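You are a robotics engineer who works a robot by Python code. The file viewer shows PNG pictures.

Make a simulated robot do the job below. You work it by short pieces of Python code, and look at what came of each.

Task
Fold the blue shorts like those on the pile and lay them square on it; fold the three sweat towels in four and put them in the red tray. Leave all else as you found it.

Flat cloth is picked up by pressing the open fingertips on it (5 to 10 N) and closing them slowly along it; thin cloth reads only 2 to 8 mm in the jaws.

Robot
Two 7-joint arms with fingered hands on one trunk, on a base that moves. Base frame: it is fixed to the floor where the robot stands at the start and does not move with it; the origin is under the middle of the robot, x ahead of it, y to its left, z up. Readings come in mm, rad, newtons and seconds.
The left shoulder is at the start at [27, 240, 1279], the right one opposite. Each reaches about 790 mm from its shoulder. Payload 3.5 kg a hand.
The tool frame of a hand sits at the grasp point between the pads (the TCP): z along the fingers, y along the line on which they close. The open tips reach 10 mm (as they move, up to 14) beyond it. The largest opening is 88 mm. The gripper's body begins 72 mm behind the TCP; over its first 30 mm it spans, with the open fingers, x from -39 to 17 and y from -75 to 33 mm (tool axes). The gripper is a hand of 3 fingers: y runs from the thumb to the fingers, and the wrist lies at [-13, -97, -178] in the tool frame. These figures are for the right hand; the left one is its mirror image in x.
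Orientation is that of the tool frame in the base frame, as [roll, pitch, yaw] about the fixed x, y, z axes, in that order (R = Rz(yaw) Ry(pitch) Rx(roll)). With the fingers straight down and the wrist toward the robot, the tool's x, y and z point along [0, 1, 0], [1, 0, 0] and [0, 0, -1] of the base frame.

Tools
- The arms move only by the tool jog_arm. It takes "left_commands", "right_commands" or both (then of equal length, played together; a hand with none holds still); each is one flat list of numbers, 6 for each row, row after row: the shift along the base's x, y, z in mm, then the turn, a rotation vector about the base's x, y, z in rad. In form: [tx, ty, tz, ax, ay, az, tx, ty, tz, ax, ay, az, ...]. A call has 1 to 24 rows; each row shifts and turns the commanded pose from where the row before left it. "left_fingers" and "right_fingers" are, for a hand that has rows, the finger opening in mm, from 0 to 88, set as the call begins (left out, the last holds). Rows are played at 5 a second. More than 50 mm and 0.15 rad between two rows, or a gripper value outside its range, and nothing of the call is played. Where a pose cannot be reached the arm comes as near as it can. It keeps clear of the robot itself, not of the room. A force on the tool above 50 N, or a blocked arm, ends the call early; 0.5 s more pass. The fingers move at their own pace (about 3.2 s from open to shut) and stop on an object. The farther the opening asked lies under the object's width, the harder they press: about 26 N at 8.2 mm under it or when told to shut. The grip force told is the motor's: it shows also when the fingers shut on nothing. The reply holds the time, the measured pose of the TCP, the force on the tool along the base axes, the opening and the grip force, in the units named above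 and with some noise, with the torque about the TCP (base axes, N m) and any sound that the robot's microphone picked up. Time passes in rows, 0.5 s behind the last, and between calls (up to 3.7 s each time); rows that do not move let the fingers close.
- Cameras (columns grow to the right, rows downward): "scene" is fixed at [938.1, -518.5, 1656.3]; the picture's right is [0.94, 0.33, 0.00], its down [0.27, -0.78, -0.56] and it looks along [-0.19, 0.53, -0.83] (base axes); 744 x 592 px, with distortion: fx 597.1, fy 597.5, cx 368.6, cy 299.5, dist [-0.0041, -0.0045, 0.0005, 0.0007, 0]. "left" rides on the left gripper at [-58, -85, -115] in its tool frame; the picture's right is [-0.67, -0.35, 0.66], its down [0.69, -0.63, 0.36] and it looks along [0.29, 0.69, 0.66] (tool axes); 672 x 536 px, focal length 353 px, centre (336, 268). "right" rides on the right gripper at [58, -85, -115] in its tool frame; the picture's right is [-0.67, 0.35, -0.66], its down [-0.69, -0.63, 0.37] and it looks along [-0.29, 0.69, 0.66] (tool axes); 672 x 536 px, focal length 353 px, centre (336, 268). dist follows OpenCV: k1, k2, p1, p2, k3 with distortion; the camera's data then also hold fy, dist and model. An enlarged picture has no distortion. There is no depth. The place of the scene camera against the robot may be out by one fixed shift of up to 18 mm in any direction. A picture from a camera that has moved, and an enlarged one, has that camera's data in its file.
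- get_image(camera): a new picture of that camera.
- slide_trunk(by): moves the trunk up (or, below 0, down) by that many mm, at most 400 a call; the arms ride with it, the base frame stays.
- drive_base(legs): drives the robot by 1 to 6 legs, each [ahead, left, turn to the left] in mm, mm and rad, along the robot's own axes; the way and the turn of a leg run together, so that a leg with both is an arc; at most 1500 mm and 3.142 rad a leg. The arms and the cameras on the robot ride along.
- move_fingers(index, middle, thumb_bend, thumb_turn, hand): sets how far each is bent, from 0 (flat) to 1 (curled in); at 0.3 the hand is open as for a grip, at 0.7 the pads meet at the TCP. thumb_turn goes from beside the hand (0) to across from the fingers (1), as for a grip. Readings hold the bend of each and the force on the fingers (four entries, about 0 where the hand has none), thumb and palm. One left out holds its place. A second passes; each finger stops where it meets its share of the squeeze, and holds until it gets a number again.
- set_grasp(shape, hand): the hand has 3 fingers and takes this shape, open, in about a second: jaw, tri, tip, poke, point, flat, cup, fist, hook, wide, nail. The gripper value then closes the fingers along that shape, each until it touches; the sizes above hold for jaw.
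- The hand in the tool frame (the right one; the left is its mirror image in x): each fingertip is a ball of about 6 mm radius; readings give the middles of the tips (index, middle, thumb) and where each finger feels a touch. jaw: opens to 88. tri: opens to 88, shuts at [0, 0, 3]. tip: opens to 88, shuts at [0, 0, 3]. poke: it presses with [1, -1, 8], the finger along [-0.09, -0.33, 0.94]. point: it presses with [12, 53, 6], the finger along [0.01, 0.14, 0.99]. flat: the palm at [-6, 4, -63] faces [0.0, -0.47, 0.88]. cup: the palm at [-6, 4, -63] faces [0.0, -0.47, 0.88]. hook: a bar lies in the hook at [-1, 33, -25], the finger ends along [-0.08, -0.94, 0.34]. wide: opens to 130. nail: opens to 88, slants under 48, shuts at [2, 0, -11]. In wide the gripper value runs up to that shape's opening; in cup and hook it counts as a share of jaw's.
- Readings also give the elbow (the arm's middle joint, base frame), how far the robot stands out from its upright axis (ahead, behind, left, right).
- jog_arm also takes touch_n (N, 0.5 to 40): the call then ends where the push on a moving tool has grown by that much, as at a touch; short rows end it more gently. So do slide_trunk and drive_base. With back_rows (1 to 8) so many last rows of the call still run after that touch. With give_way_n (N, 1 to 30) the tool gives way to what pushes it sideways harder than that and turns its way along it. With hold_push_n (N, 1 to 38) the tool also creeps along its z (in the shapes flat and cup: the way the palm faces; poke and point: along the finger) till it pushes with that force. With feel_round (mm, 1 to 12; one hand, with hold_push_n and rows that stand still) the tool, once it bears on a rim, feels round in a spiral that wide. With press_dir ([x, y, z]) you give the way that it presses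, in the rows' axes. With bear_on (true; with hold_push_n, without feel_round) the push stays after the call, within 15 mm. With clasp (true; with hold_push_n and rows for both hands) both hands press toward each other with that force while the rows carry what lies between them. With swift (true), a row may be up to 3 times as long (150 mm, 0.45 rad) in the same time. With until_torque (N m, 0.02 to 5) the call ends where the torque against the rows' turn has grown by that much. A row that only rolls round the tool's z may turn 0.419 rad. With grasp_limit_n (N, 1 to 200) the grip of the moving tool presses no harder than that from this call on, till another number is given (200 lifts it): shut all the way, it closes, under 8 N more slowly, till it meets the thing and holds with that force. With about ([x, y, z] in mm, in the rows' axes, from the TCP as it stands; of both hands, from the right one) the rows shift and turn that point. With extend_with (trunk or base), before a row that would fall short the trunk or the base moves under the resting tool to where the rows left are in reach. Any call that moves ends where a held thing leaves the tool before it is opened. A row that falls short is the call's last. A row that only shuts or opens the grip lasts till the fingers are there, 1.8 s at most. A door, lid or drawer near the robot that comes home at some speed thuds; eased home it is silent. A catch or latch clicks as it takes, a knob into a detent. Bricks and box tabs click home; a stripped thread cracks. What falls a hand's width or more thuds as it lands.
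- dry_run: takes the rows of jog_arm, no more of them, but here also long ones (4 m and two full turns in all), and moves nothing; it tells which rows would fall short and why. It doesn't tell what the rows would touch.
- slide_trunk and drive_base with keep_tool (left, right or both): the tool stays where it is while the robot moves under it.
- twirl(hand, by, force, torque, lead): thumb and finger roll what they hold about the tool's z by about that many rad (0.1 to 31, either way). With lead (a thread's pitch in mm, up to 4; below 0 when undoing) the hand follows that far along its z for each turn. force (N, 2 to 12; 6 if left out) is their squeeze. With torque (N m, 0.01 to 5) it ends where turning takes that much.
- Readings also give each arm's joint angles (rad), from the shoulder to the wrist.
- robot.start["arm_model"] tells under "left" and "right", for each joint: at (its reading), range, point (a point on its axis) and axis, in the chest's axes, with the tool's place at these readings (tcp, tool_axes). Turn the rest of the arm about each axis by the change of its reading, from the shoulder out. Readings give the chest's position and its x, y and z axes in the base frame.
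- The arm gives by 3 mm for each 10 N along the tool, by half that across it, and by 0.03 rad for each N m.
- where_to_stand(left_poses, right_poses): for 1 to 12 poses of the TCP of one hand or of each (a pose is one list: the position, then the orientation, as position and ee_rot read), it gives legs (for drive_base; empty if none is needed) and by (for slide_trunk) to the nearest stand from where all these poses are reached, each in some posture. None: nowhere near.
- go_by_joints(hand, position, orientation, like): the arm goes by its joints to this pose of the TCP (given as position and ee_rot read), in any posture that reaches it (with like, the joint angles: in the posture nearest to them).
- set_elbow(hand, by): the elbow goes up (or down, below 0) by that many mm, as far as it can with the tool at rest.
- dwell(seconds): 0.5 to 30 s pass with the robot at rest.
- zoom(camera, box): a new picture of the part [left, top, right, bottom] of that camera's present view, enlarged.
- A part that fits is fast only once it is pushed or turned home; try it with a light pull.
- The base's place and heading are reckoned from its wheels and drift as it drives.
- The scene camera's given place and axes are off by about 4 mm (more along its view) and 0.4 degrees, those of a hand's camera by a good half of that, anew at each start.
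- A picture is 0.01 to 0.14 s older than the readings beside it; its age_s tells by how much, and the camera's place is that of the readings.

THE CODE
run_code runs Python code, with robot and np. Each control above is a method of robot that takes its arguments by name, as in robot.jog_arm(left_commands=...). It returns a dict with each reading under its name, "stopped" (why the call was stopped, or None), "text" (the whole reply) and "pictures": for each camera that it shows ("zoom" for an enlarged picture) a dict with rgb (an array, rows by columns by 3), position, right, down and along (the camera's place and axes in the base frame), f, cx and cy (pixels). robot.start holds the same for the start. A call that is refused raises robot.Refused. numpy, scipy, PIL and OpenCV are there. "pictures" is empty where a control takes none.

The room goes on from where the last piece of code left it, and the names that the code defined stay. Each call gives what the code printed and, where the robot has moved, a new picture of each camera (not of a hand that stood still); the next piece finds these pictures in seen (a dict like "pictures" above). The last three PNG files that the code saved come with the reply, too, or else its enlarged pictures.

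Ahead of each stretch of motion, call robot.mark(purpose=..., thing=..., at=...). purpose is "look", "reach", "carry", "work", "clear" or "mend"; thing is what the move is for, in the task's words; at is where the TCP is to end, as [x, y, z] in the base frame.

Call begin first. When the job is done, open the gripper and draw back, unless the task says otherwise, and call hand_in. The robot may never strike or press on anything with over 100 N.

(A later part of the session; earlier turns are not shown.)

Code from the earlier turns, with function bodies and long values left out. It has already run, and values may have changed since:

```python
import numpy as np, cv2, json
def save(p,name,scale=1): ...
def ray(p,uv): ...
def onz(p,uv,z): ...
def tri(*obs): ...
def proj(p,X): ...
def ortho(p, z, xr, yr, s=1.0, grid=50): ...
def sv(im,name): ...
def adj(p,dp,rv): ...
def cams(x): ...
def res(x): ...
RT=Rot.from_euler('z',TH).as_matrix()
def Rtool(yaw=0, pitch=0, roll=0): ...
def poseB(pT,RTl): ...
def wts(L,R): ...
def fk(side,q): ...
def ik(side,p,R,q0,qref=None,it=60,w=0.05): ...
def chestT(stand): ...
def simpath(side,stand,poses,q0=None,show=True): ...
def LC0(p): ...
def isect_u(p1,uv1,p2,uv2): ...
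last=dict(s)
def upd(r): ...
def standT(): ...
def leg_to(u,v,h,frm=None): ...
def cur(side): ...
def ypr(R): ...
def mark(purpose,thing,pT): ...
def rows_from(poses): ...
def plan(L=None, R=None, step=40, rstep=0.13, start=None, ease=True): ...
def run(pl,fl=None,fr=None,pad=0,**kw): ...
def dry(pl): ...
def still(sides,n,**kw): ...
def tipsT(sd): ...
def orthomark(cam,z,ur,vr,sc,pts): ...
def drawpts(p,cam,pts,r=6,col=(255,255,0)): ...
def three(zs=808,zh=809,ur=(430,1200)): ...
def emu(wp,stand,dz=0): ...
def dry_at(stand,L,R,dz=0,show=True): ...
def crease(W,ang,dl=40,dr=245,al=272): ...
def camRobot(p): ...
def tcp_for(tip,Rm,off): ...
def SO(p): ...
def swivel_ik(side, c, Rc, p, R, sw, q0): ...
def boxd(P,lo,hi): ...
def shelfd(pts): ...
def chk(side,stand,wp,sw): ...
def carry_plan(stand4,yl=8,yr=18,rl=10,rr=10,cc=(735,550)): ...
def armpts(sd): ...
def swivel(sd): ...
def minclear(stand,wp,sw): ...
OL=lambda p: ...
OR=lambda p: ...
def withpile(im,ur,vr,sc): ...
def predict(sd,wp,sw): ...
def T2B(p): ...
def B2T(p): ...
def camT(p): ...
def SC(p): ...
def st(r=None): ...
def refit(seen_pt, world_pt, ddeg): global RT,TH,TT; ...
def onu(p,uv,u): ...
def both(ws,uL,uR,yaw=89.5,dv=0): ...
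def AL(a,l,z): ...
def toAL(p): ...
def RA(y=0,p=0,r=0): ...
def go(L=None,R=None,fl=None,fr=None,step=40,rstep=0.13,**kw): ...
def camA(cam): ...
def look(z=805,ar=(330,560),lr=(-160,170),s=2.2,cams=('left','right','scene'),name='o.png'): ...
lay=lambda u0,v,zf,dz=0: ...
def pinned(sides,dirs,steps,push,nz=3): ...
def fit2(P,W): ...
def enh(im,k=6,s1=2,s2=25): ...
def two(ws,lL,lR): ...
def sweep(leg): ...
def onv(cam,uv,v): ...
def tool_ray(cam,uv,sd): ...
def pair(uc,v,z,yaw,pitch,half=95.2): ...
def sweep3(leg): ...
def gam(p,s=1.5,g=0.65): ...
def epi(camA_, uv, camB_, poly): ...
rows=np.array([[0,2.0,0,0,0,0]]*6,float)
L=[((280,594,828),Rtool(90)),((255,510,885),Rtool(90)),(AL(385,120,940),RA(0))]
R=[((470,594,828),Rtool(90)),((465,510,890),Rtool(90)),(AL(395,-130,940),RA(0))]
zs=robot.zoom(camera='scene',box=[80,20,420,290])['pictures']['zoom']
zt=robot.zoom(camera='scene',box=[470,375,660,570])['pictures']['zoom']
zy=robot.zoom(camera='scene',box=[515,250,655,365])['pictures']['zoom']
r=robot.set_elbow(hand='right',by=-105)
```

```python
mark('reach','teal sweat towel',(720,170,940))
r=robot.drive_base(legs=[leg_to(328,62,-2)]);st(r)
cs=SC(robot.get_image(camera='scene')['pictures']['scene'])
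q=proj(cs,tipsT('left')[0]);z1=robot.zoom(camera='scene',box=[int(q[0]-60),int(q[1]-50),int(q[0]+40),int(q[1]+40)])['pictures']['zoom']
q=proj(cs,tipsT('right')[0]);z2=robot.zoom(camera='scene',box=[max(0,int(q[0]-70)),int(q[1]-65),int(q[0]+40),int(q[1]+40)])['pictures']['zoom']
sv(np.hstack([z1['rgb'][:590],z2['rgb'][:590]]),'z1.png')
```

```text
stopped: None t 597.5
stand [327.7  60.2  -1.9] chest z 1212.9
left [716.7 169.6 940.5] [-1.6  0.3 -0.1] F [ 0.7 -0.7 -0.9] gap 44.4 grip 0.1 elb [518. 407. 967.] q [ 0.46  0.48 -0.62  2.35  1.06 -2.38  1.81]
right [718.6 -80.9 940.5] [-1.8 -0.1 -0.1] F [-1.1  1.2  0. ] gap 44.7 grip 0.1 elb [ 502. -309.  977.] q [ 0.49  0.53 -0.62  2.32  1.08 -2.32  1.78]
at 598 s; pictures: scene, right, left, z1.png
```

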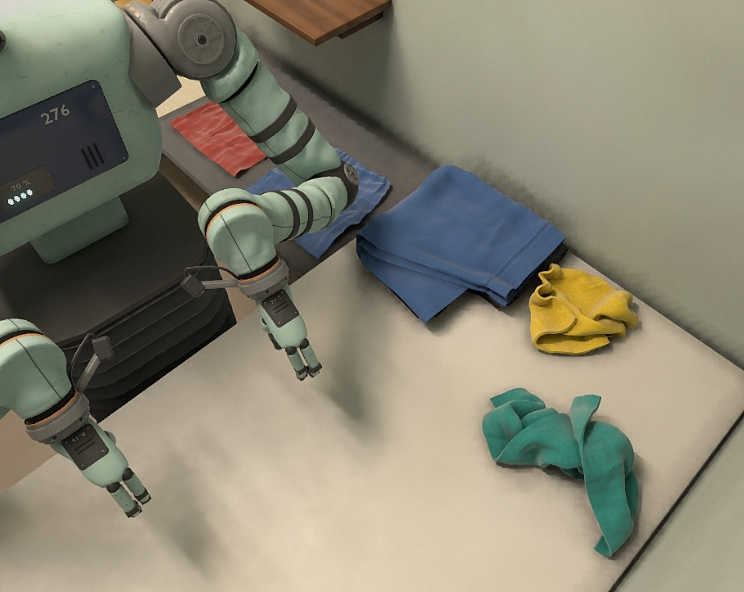

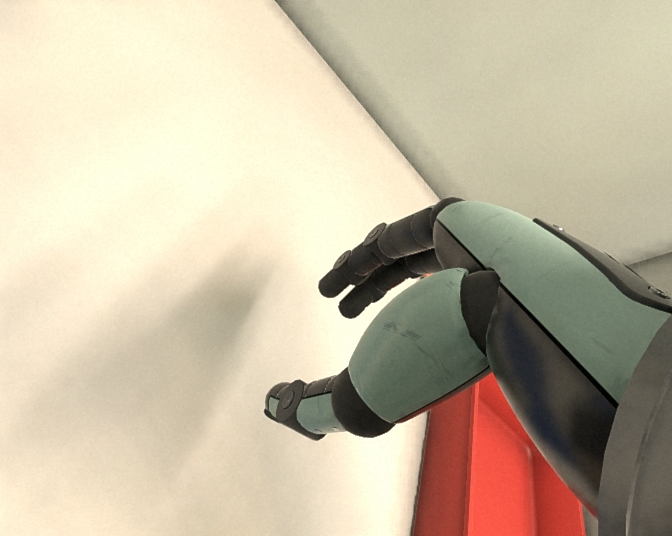

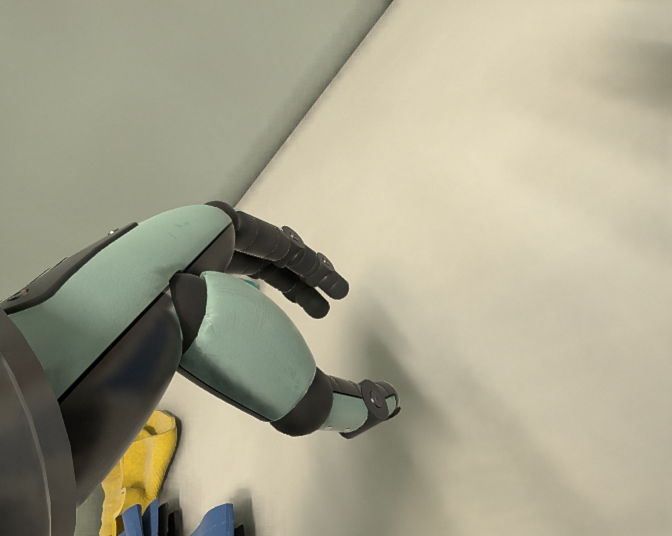

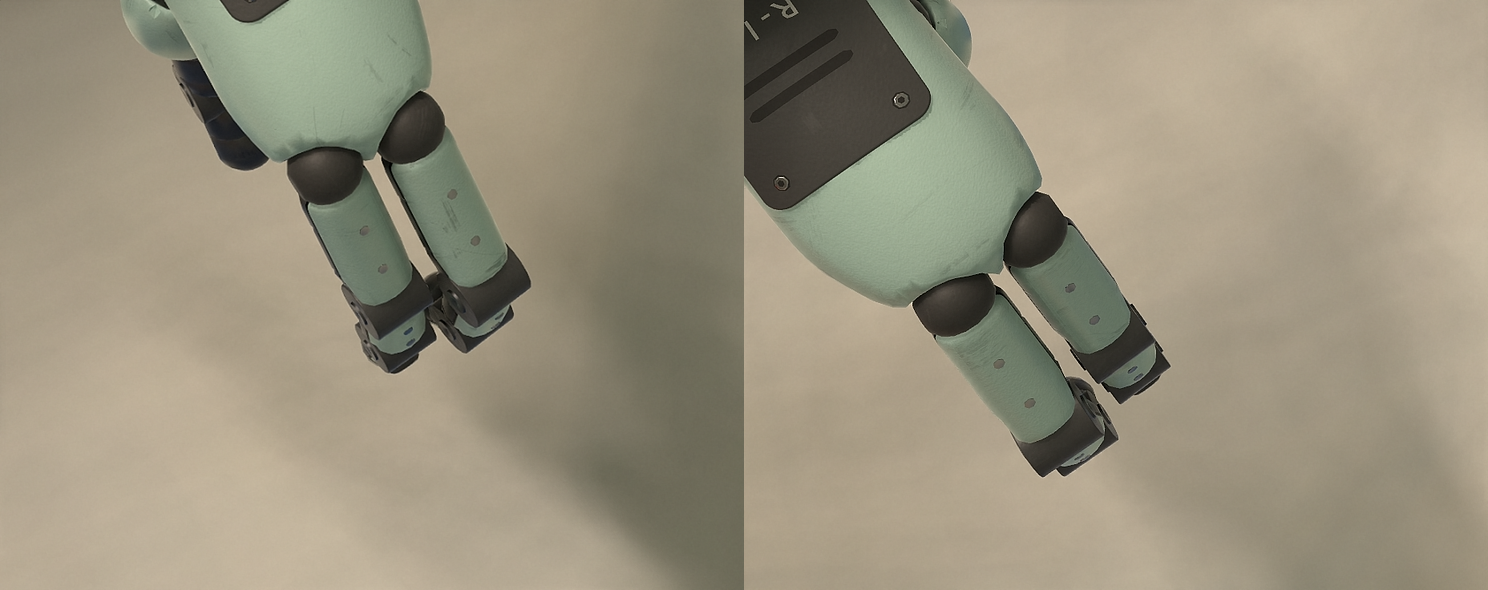

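```python
tl=tipsT('left');tr=tipsT('right')
P=[tl[0],tl[1],tl[2],tr[0],tr[1]]
W=[onz(SC(z1),(385,345),tl[0][2]),onz(SC(z1),(450,302),tl[1][2]),onz(SC(z1),(240,143),tl[2][2]),onz(SC(z2),(1128-744,368),tr[0][2]),onz(SC(z2),(1083-744,415),tr[1][2])]
f=fit2(P,W);print(f)
cl=camT(seen['left']);cr=camT(seen['right'])
print('back edge',[onz(cl,uv,802.5).round() for uv in[(396,0),(237,207)]],[onz(cr,uv,802.5).round() for uv in[(274,0),(440,197)]])
print('tray rim',[onz(cr,uv,861).round() for uv in[(473,390),(467,535)]])
```

```text
ddeg 0.95 res [[0.7, 0.7], [-1.3, -1.5], [0.6, 0.1], [1.9, 1.6], [-1.8, -0.9]]
(array([733.73915679,  68.75086618]), array([727.51903544,  58.59763674]), np.float64(0.9526631783429057))
back edge [array([1200.,  -84.,  802.]), array([1193.,  317.,  802.])] [array([1204.,  140.,  802.]), array([1220., -261.,  802.])]
tray rim [array([ 849., -313.,  861.]), array([ 723., -318.,  861.])]
at 598 s; pictures: none, as the robot has not moved
```

```python
refit(f[0],f[1],1.5);st()
ct=SC(zt);o,d=ray(ct,(863/1.8,118/1.8));print([onz(ct,(863/1.8,118/1.8),z_).round() for z_ in(830,860,890)])
L=[((820,300,965),Rtool(0,10)),((925,420,945),Rtool(0,25))]
predict('left',L,swivel('left'))
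mark('reach','teal sweat towel, its top corner',L[-1][0])
r=go(L=L,fl=50)
za=robot.zoom(camera='left',box=[260,150,620,450])['pictures']['zoom'];sv(gam(za,1.7,0.8),'z2.png')
```

```text
stand [321.4  60.7  -3.4] chest z 1212.9
left [713.1 159.9 940.5] [-3.1  0.3 -0.1] F [ 0.7 -0.8 -0.9] gap 44.4 grip 0.1 elb [520. 403. 967.] q [ 0.46  0.48 -0.62  2.35  1.06 -2.38  1.81]
right [708.5 -90.6 940.5] [-3.3 -0.1 -0.1] F [-1.1  1.2  0. ] gap 44.7 grip 0.1 elb [ 486. -313.  977.] q [ 0.49  0.53 -0.62  2.32  1.08 -2.32  1.78]
[array([1034.,  493.,  830.]), array([1036.,  474.,  860.]), array([1037.,  455.,  890.])]
left [820 300 965] e 0 sw 38 E [489. 454. 979.] W [ 694.  313. 1123.] shelf 191
left [925 420 945] e 0 sw 38 E [487. 471. 990.] W [ 762.  433. 1065.] shelf 180
stopped: None t 600.7
stand [321.5  60.8  -3.4] chest z 1212.9
left [926.  419.1 944.7] [ 0.1 25.  -0.1] F [0.3 0.5 1. ] gap 49.0 grip 0.0 elb [ 489.  520. 1039.] q [ 0.35  0.91 -0.22  1.7   0.66 -0.87  0.83]
right [709.1 -89.4 940.4] [-3.3 -0.1 -0.1] F [-0.7  1.4  0.9] gap 44.7 grip 0.0 elb [ 486. -313.  977.] q [ 0.49  0.53 -0.62  2.32  1.08 -2.32  1.78]
at 601 s; pictures: scene, left, z2.png
```

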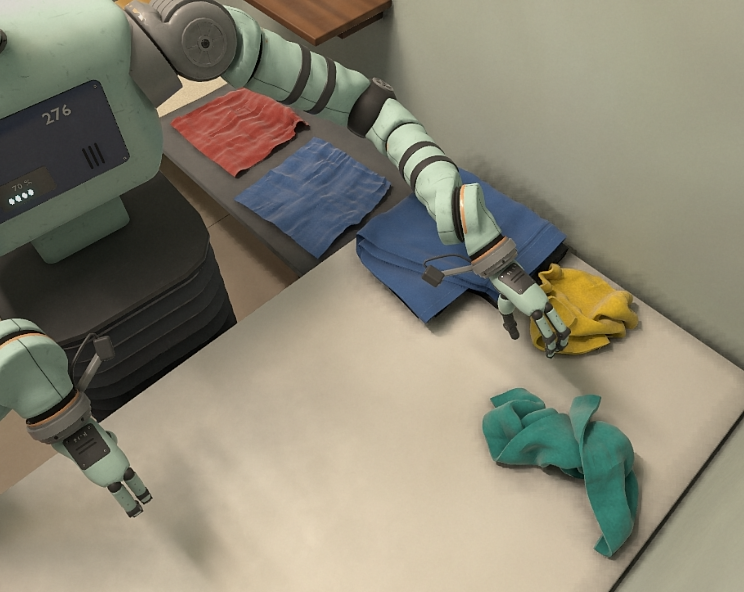

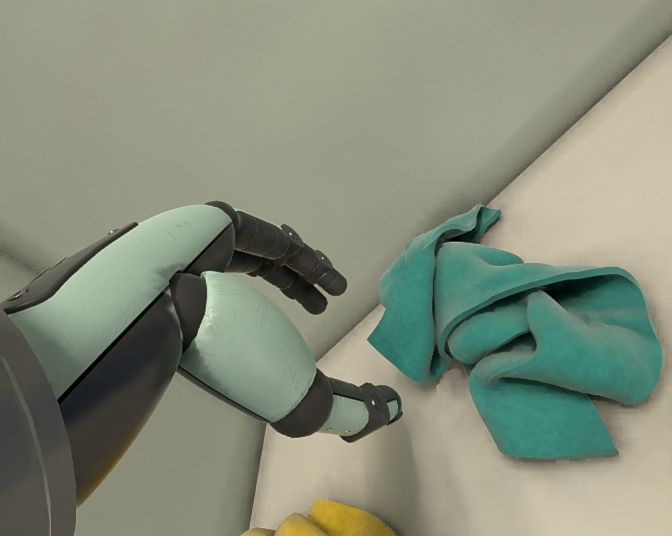

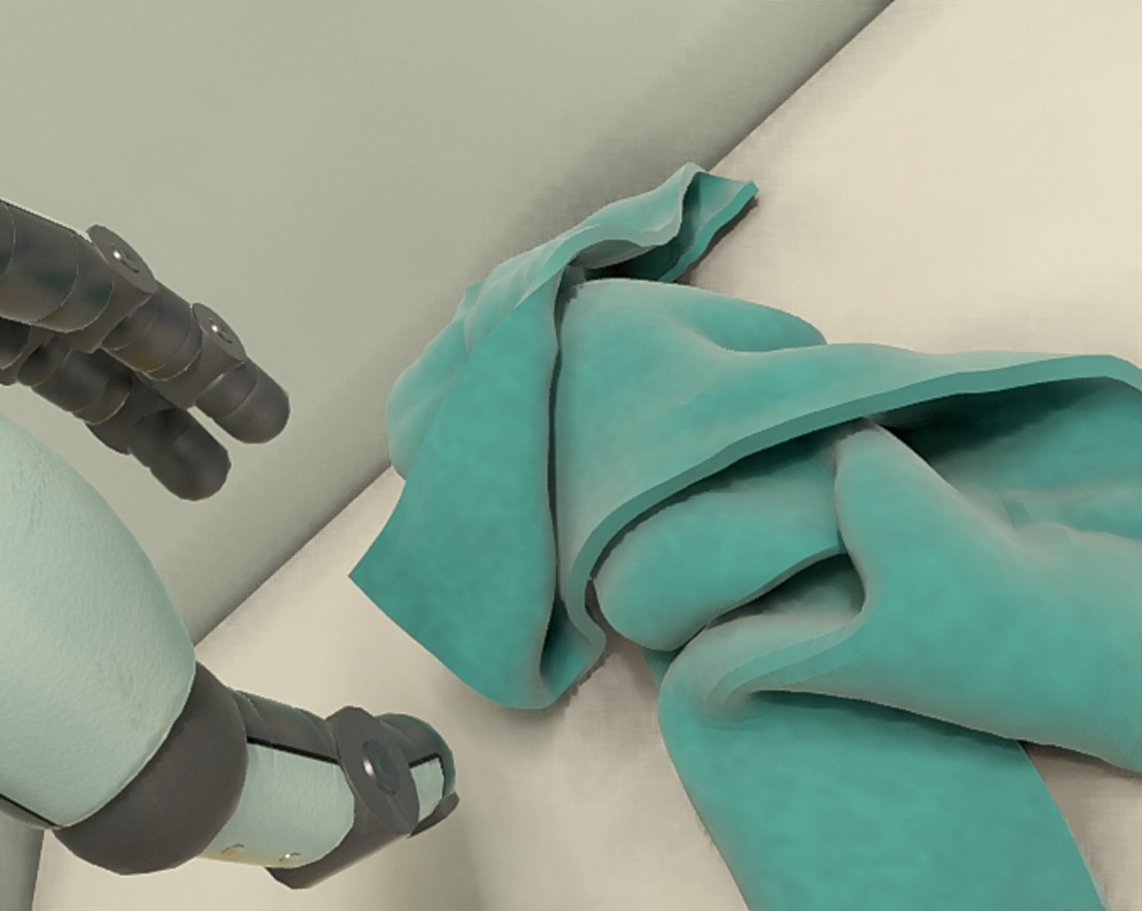

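```python
ca=camT(za);cl=camT(seen['left'])
A,e=tri((ca,(349/1.7,576/1.7)),(ct,(861/1.8,118/1.8)));print('A',A,e)
print('B',tri((ca,(755/1.7,185/1.7)),(ct,(825/1.8,944/1.8))))
print('C',tri((cl,(619,454)),(ct,(260/1.8,130/1.8))))
hemT=np.array([(863,118),(850,165),(808,222),(778,280),(760,340),(757,430),(772,540),(790,660),(850,815),(905,930),(915,985)])/1.8
for uv in[(382,532),(405,482),(428,405),(465,335),(520,285),(575,245),(650,235)]:
    X,e=epi(ca,np.array(uv)/1.7,ct,hemT);print('hem',X.round(),round(e,1))
oth=np.array([(861,118),(810,107),(760,113),(718,128),(700,170),(690,220)])/1.8
for uv in[(400,622),(450,672),(510,706)]:
    X,e=epi(ca,np.array(uv)/1.7,ct,oth);print('other',X.round(),round(e,1))
```

```text
A [1035.8  466.1  872. ] [0.3, 0.3]
B (array([1155.5,  309.3,  807.6]), [0.1, 0.1])
C (array([914.3, 380.1, 802.4]), [0.6, 0.6])
hem [1042.  452.  872.] 0.2
hem [1043.  438.  877.] 0.1
hem [1045.  418.  888.] 0.3
hem [1048.  399.  894.] 0.2
hem [1057.  381.  889.] 0.3
hem [1073.  364.  879.] 0.4
hem [1102.  348.  850.] 0.5
other [1020.  460.  861.] 0.2
other [1012.  460.  846.] 0.3
other [1010.  456.  828.] 0.4
at 601 s; pictures: none, as the robot has not moved
```

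```python
for y,p in[(10,0),(15,5),(15,10),(15,15),(15,20),(25,15),(25,20)]:
    Rm=Rtool(y,p);d=robot.dry_run(left_commands=rows_from([cur('left'),((1020,441,910),Rm),(np.array((1031,443,857)),Rm)]) if False else rows_from([cur('left'),(np.array((1022,441,905.)),Rm),(np.array((1031,443,857.)),Rm)]))
    print(y,p,d['text'].split('\n')[0][:330])
print(last['chest position'],last['chest axes'])
print(tri((ca,(386/1.7,415/1.7)),(ct,(900/1.8,262/1.8))))
```

```text
10 0 left hand would fall short: row 2 (row 2: the arm is stretched; short by 3.0 mm and 0.0 rad; the last pose is in reach with the trunk moved by -100.0 mm; with extend_with the robot looks for a place from which the rows are in reach)
15 5 every row is in reach
15 10 every row is in reach
15 15 every row is in reach
15 20 every row is in reach
25 15 every row is in reach
25 20 every row is in reach
[303.5, -108.2, 1212.9] [[0.8629, -0.4996, -0.0766], [0.501, 0.8654, -0.0007], [0.0666, -0.0377, 0.9971]]
(array([1066.4,  432.6,  883.8]), [0.5, 0.5])
at 601 s; pictures: scene
```

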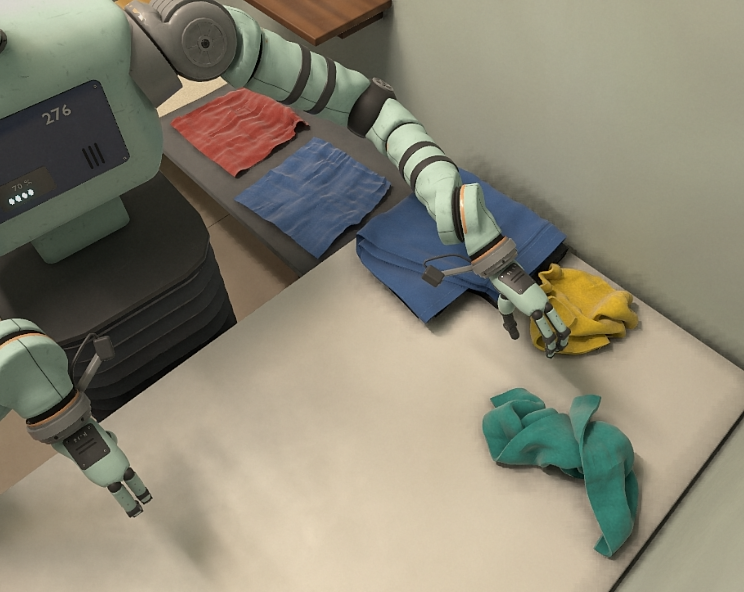

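```python
Rm=Rtool(15,8);g=np.array((1030,445,859.))
mark('reach','teal sweat towel, its top corner',g)
r=go(L=[((1000,440,925),Rtool(12,14)),((1029,445,895),Rm),(g,Rm)],fl=38,step=25,grasp_limit_n=200)
print(tipsT('left').round())
za=robot.zoom(camera='left',box=[240,200,520,450])['pictures']['zoom'];im1=gam(za,1.1,0.8)
r=still(['left'],10,left_fingers=0);st(r)
za=robot.zoom(camera='left',box=[240,200,520,450])['pictures']['zoom'];sv(np.hstack([im1,gam(za,1.1,0.8)]),'z2.png')
zs=robot.zoom(camera='scene',box=[540,350,660,460])['pictures']['zoom'];sv(gam(zs,1.3,0.8),'z1.png')
```

```text
stopped: None t 602.9
stand [321.5  60.8  -3.4] chest z 1212.9
left [1029.8  445.1  858.5] [14.8  7.9  0.1] F [ 0.1 -0.   0. ] gap 38.3 grip 0.2 elb [ 625.  413. 1073.] q [ 0.9   0.63 -0.39  0.7   0.72 -0.85  0.66]
right [709.2 -89.8 940.3] [-3.3 -0.1 -0.1] F [-0.1  0.8  0.4] gap 44.7 grip 0.0 elb [ 486. -313.  977.] q [ 0.49  0.53 -0.62  2.33  1.08 -2.33  1.79]
[[1056.  447.  859.]
 [1051.  460.  859.]
 [1005.  439.  854.]]
stopped: None t 606.8
stand [321.5  60.8  -3.4] chest z 1212.9
left [1030.   445.   858.7] [14.8  7.9  0.1] F [ 0.3 -0.1  0.1] gap 0.0 grip 14.9 elb [ 625.  413. 1074.] q [ 0.9   0.63 -0.39  0.7   0.72 -0.85  0.66]
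right [709.2 -89.6 940.3] [-3.3 -0.1 -0.1] F [0.  0.8 0.5] gap 44.7 grip 0.1 elb [ 486. -313.  977.] q [ 0.49  0.53 -0.62  2.33  1.08 -2.33  1.79]
at 609 s; pictures: scene, left, z2.png, z1.png
```

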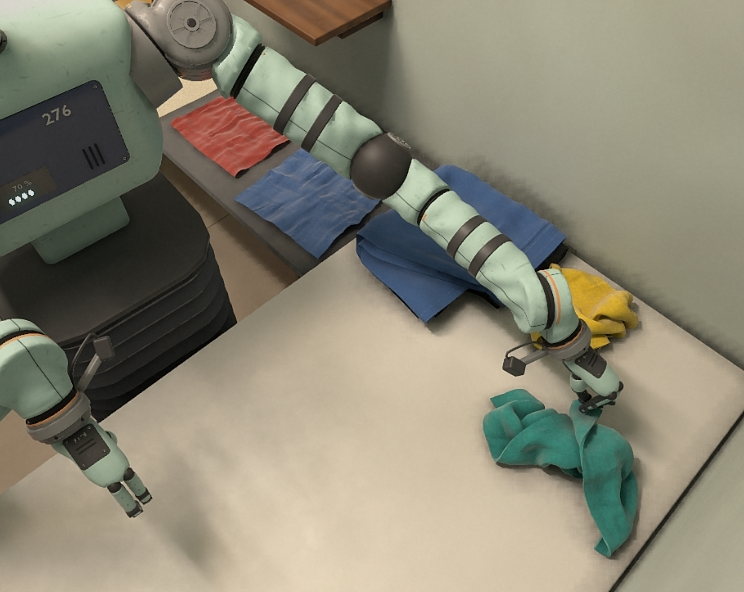

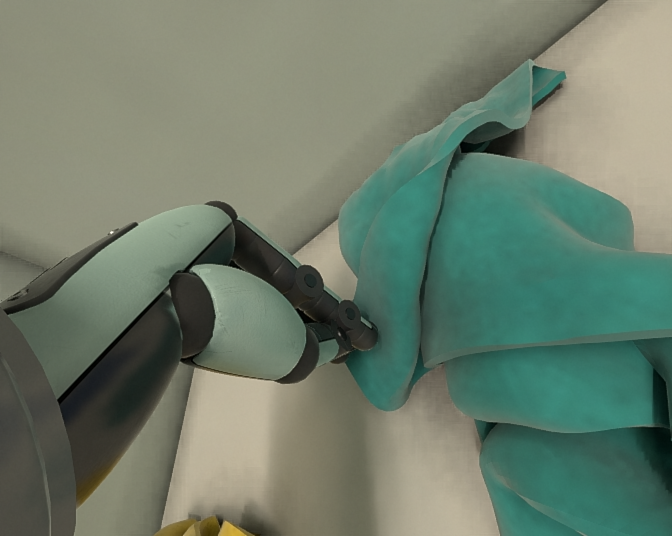

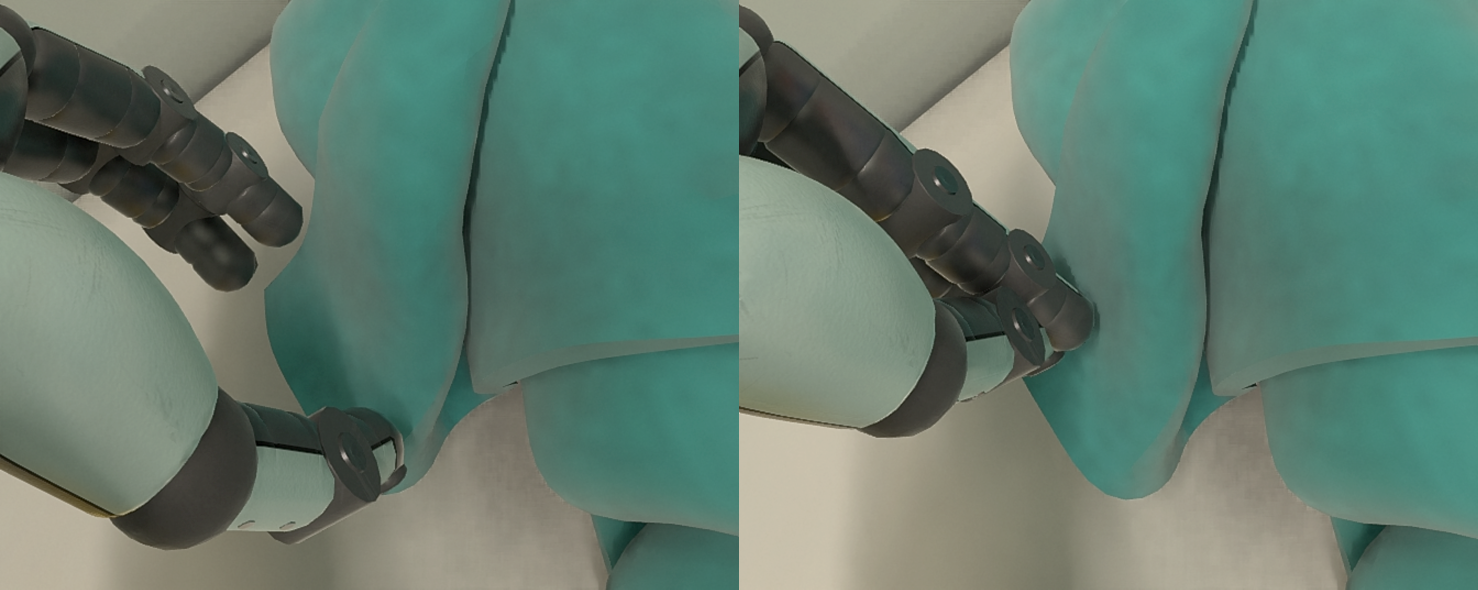

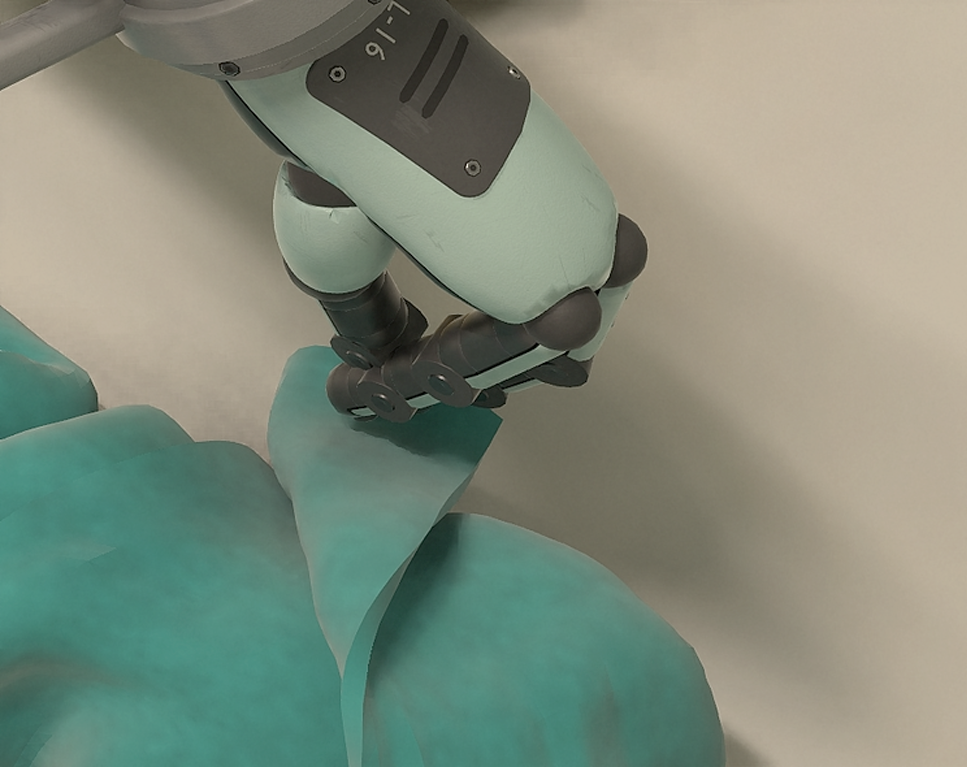

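```python
mark('mend','teal sweat towel, its top corner',(1020,452,900))
Rm=Rtool(5,5)
r=go(L=[((1028,447,885),Rtool(12,7)),((1020,452,902),Rm)],fl=68,step=12)
r=still(['left'],4);st(r)
za=robot.zoom(camera='left',box=[260,200,560,480])['pictures']['zoom'];sv(gam(za,1.5,0.8),'z2.png')
zs=robot.zoom(camera='scene',box=[540,350,660,460])['pictures']['zoom'];sv(gam(zs,1.3,0.8),'z1.png')
```

```text
stopped: None t 611.9
stand [321.5  60.8  -3.4] chest z 1212.9
left [1019.6  451.8  902.1] [5.2 5.3 0. ] F [-0.8 -0.  -1.3] gap 67.0 grip 0.0 elb [ 617.  440. 1085.] q [ 0.88  0.72 -0.32  0.83  0.99 -1.01  0.42]
right [709.2 -89.5 940.3] [-3.3 -0.1 -0.1] F [-0.2  1.   0.5] gap 44.7 grip 0.1 elb [ 486. -313.  977.] q [ 0.49  0.53 -0.62  2.33  1.08 -2.33  1.79]
stopped: None t 612.8
stand [321.5  60.8  -3.4] chest z 1212.9
left [1020.3  452.   902. ] [5.3 5.3 0. ] F [-0.6  0.4 -1.5] gap 66.4 grip 0.1 elb [ 617.  439. 1085.] q [ 0.88  0.72 -0.32  0.83  0.99 -1.01  0.42]
right [709.2 -89.5 940.4] [-3.3 -0.1 -0.1] F [-0.2  0.9  0.4] gap 44.7 grip 0.2 elb [ 486. -313.  977.] q [ 0.49  0.53 -0.62  2.33  1.08 -2.33  1.79]
at 613 s; pictures: scene, left, z2.png, z1.png
```

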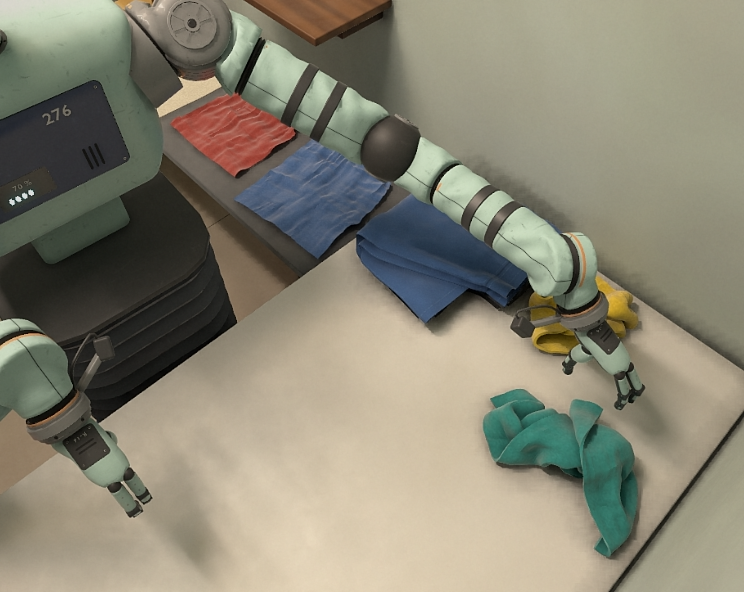

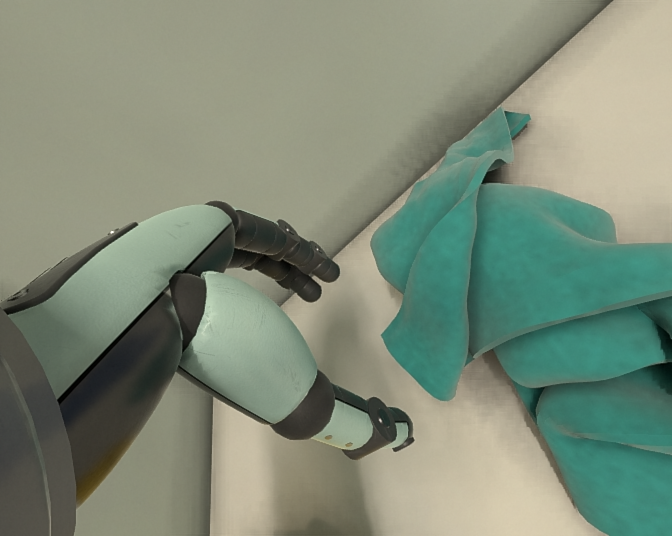

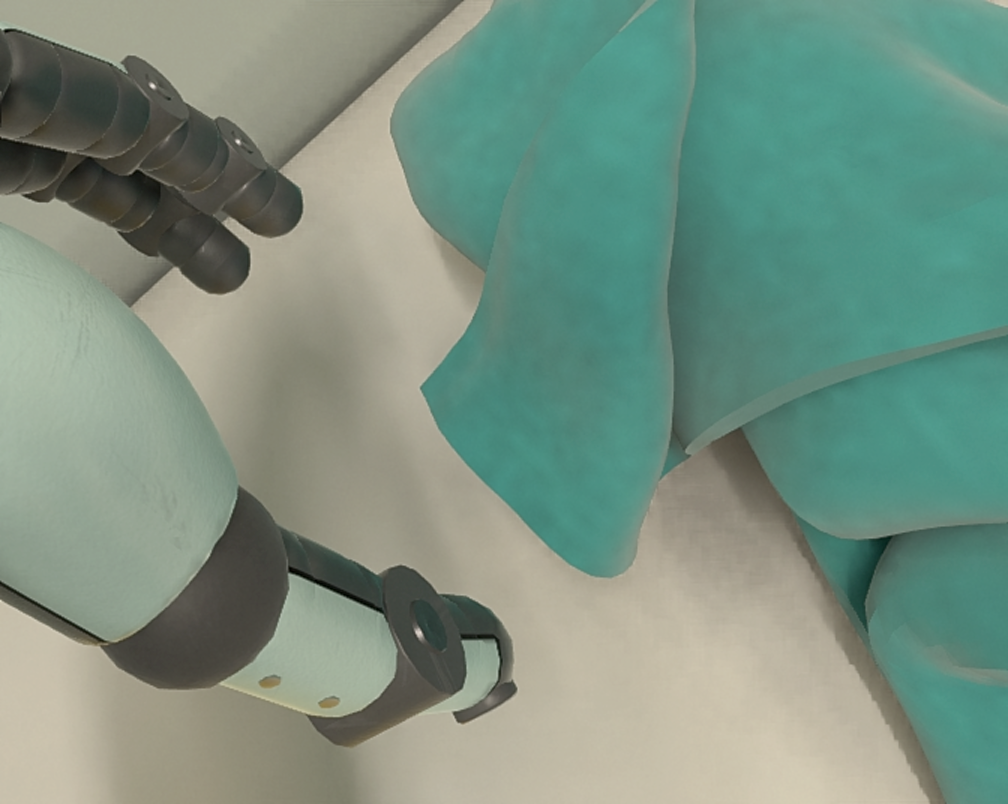

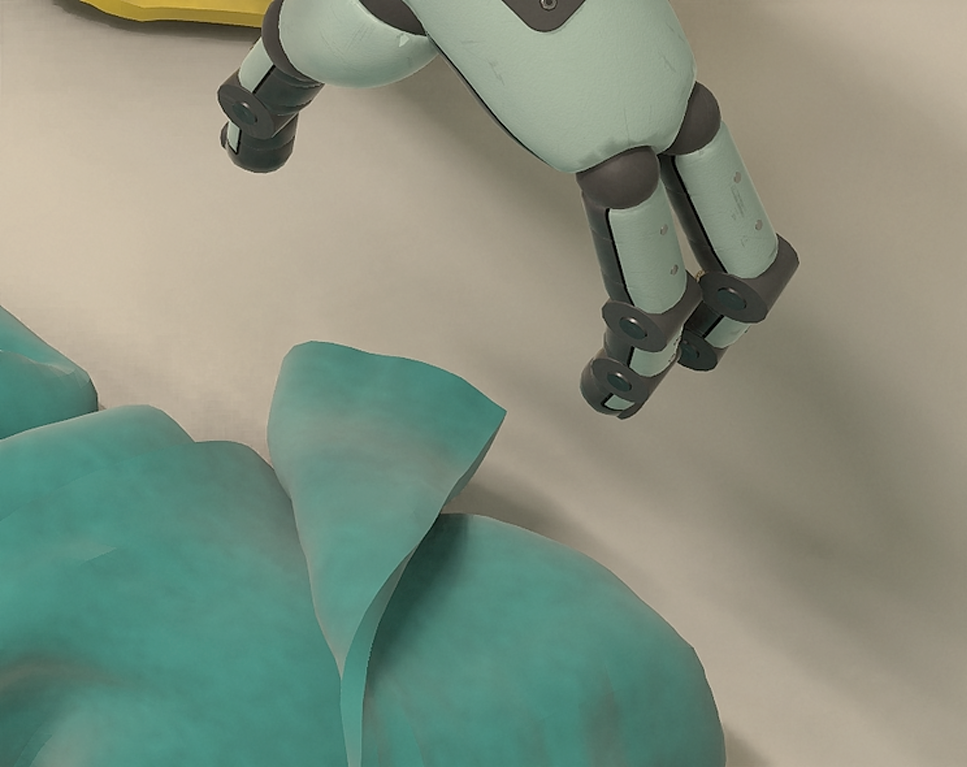

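```python
ca=camT(za);cs=SC(zs)
A,e=tri((ca,(420/1.5,388/1.5)),(cs,(506/1.3,410/1.3)));print('A',A,e)
hemT=np.array([(506,410),(480,450),(445,505),(405,550),(370,600),(345,660),(340,740)])/1.3
for uv in[(470,328),(490,260),(510,190),(560,110)]:
    X,e=epi(ca,np.array(uv)/1.5,cs,hemT);print('hem',X.round(),round(e,1))
oth=np.array([(506,410),(450,372),(400,357),(340,345),(305,341),(285,358),(272,410)])/1.3
for uv in[(440,433),(500,495),(560,555),(605,577)]:
    X,e=epi(ca,np.array(uv)/1.5,cs,oth);print('other',X.round(),round(e,1))
print(tipsT('left').round(1),(proj(cs,tipsT('left'))*1.3).round())
```

```text
A [1049.   465.7  850.5] [0.6, 0.6]
hem [1051.  448.  853.] 0.0
hem [1052.  434.  864.] 0.6
hem [1053.  421.  874.] 0.3
hem [1053.  405.  882.] 0.2
other [1036.  463.  853.] 0.2
other [1022.  460.  846.] 0.4
other [1011.  458.  836.] 0.1
other [1008.  457.  824.] 0.3
[[1060.5  451.1  902.9]
 [1059.   464.8  902.3]
 [ 981.   448.6  896.3]] [[597. 389.]
 [628. 341.]
 [250. 152.]]
at 613 s; pictures: none, as the robot has not moved
```

```python
Rm=Rtool(10,6);g=np.array((1026,448,836.))
mark('reach','teal sweat towel, its top corner',g)
r=go(L=[((1028,450,872),Rm),(g,Rm)],step=20)
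print(tipsT('left').round())
za=robot.zoom(camera='left',box=[240,200,520,480])['pictures']['zoom'];im1=gam(za,1.1,0.8)
if r and not r['stopped']:
    r=still(['left'],15,left_fingers=0,grasp_limit_n=200);st(r)
za=robot.zoom(camera='left',box=[240,200,520,480])['pictures']['zoom'];sv(np.hstack([im1,gam(za,1.1,0.8)]),'z2.png')
zs=robot.zoom(camera='scene',box=[540,350,660,460])['pictures']['zoom'];sv(gam(zs,1.3,0.8),'z1.png')
```

```text
stopped: None t 614.8
stand [321.5  60.8  -3.4] chest z 1212.9
left [1025.4  448.6  836.2] [9.6 5.4 0.2] F [ 0.7 -0.2 -0.1] gap 66.4 grip 0.1 elb [ 634.  402. 1080.] q [ 0.94  0.6  -0.37  0.52  0.87 -0.75  0.36]
right [709.3 -89.7 940.3] [-3.3 -0.1 -0.1] F [-0.3  1.1  0.6] gap 44.7 grip 0.1 elb [ 486. -313.  977.] q [ 0.49  0.53 -0.62  2.33  1.08 -2.33  1.79]
[[1066.  451.  837.]
 [1063.  464.  837.]
 [ 986.  442.  830.]]
stopped: None t 620.8
stand [321.5  60.8  -3.4] chest z 1212.9
left [1025.5  448.5  836.4] [9.6 5.5 0.2] F [ 0.7 -0.3 -0.2] gap 0.0 grip 25.9 elb [ 634.  402. 1080.] q [ 0.94  0.6  -0.37  0.52  0.87 -0.75  0.36]
right [709.3 -89.7 940.3] [-3.3 -0.1 -0.1] F [-0.2  1.   0.5] gap 44.7 grip 0.1 elb [ 486. -313.  977.] q [ 0.49  0.53 -0.62  2.33  1.08 -2.33  1.79]
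at 623 s; pictures: scene, left, z2.png, z1.png
```

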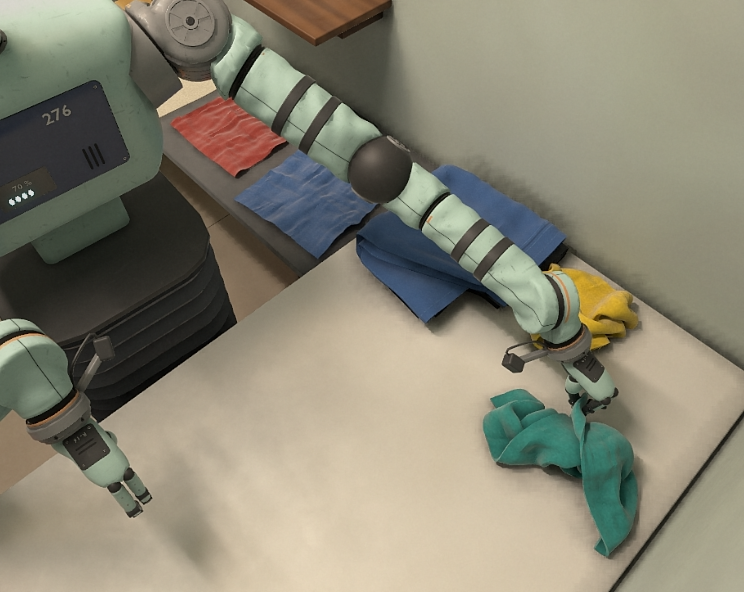

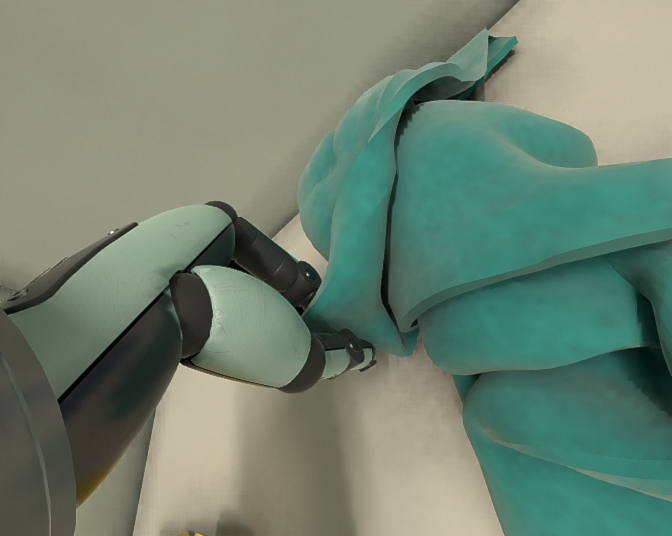

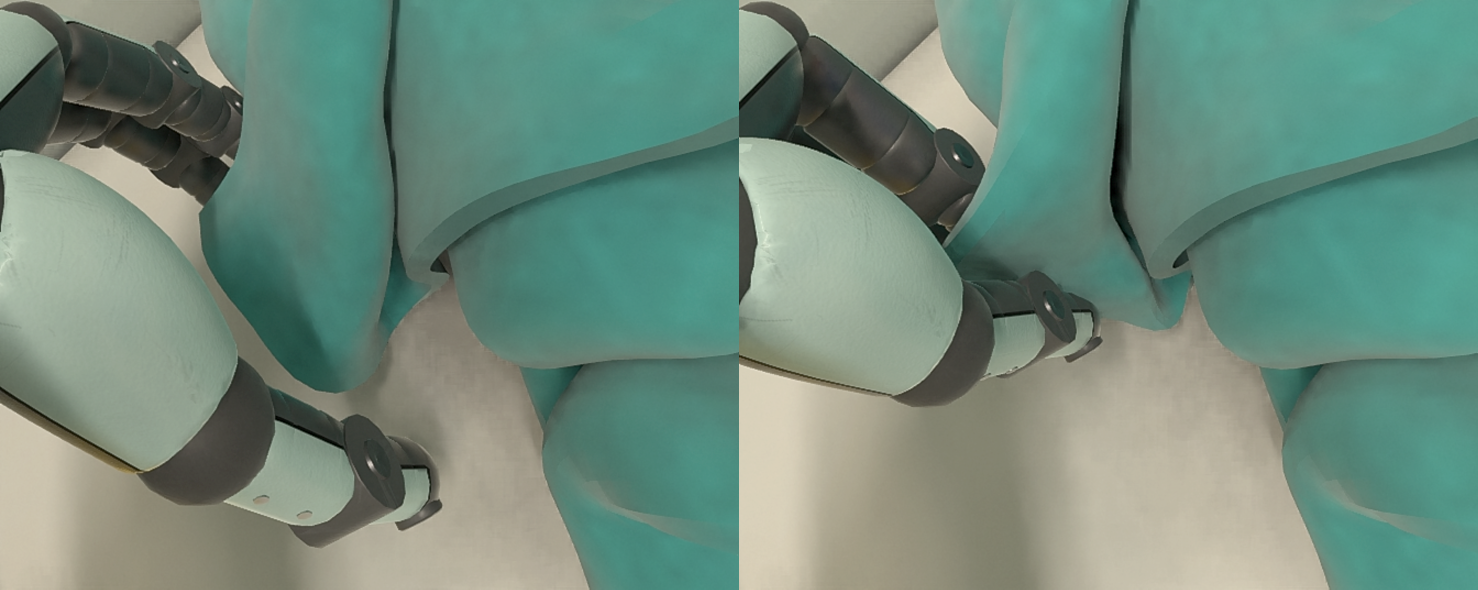

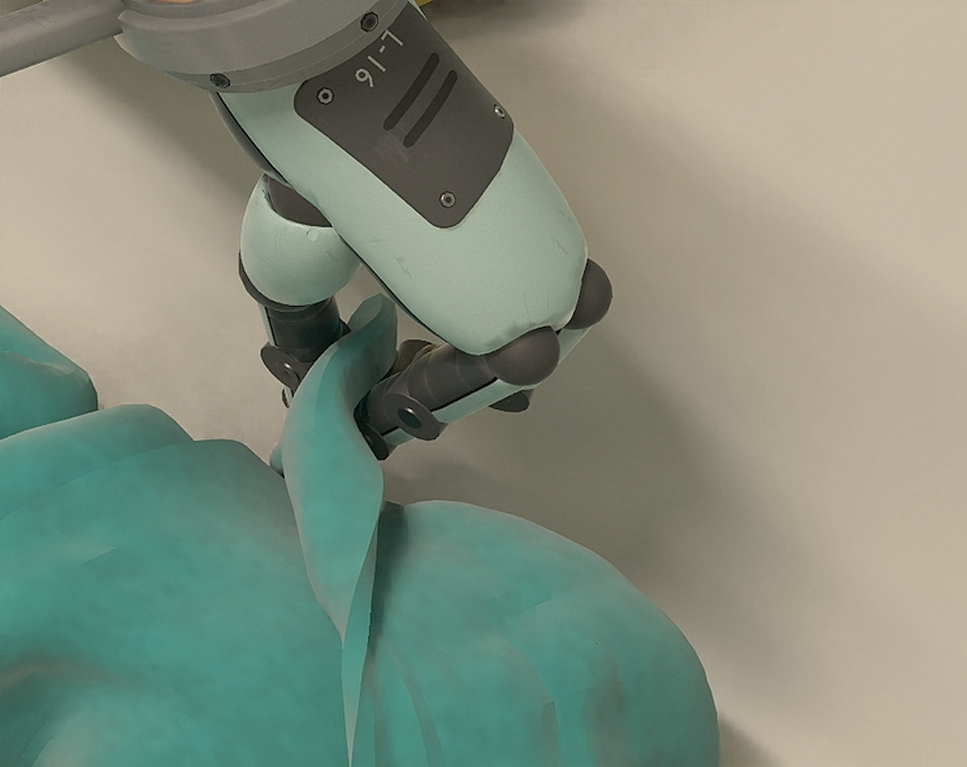

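```python
L=[((1015,435,915),Rtool(8,8)),((950,340,1070),Rtool(0,15)),((840,230,1210),Rtool(-10,20))]
predict('left',L,swivel('left'))
mark('carry','teal sweat towel',L[-1][0])
r=go(L=L,step=32)
zs=robot.zoom(camera='scene',box=[230,240,640,580])['pictures']['zoom'];sv(gam(zs,1.6,0.8),'z1.png')
```

```text
left [1015  435  915] e 0 sw 48 E [ 607.  445. 1073.] W [ 894.  431. 1078.] shelf 254
left [ 950  340 1070] e 0 sw 48 E [ 588.  478. 1084.] W [ 810.  353. 1217.] shelf 236
left [ 840  230 1210] e 0 sw 48 E [ 630.  457. 1136.] W [ 693.  269. 1344.] shelf 268
stopped: None t 629.0
stand [321.5  60.8  -3.4] chest z 1212.8
left [ 839.9  229.6 1209.8] [-9.8 20.3 -0.2] F [ 0.   0.  -0.8] gap 0.0 grip 26.0 elb [ 619.  483. 1166.] q [ 1.06  0.97 -0.32  2.16  1.51 -2.05  1.53]
right [709.2 -89.8 940.3] [-3.3 -0.1 -0.1] F [-1.2  1.2  0.6] gap 44.7 grip 0.1 elb [ 486. -313.  977.] q [ 0.49  0.53 -0.62  2.32  1.08 -2.33  1.79]
at 630 s; pictures: scene, left, z1.png
```

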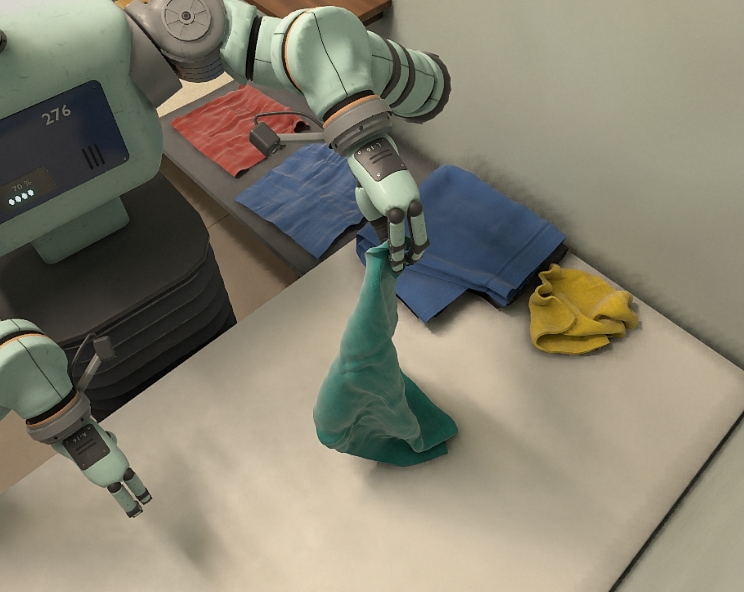

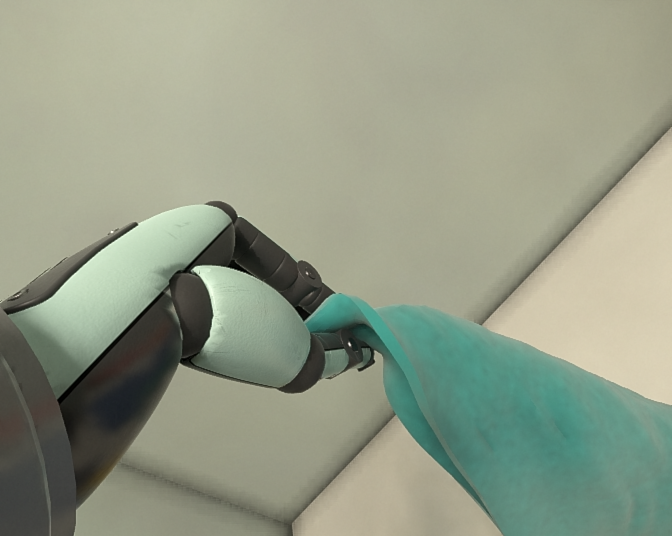

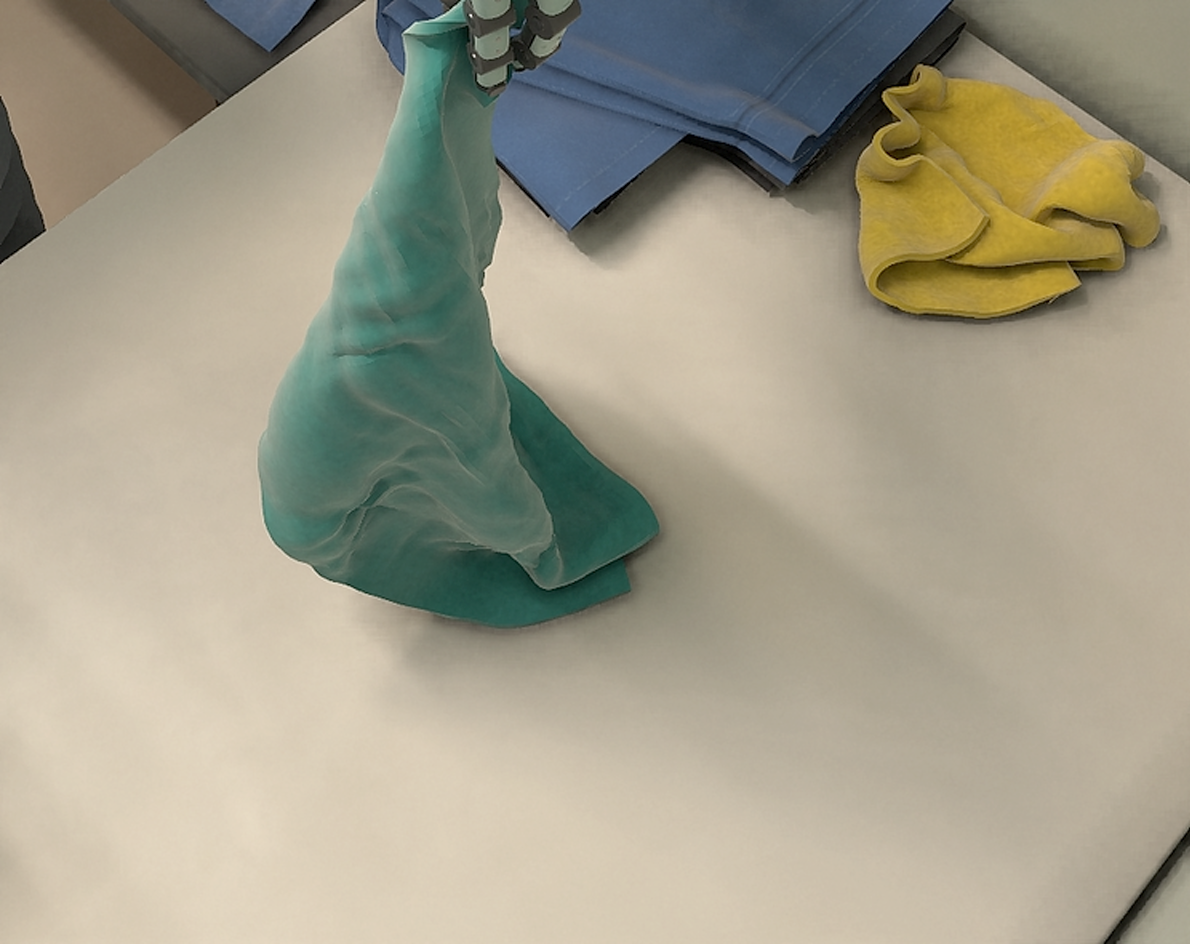

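```python
zs=robot.zoom(camera='scene',box=[300,350,480,490])['pictures']['zoom'];sv(gam(zs,1.7,0.7),'z1.png')
zs2=robot.zoom(camera='scene',box=[310,215,470,385])['pictures']['zoom'];sv(gam(zs2,1.4,0.7),'z2.png')
cs=SC(seen['scene']);print([onz(cs,uv,806).round() for uv in[(447,453),(458,431),(405,466),(403,372)]])
```

```text
[array([928., 265., 806.]), array([916., 303., 806.]), array([898., 205., 806.]), array([788., 314., 806.])]
at 631 s; pictures: z1.png, z2.png
```

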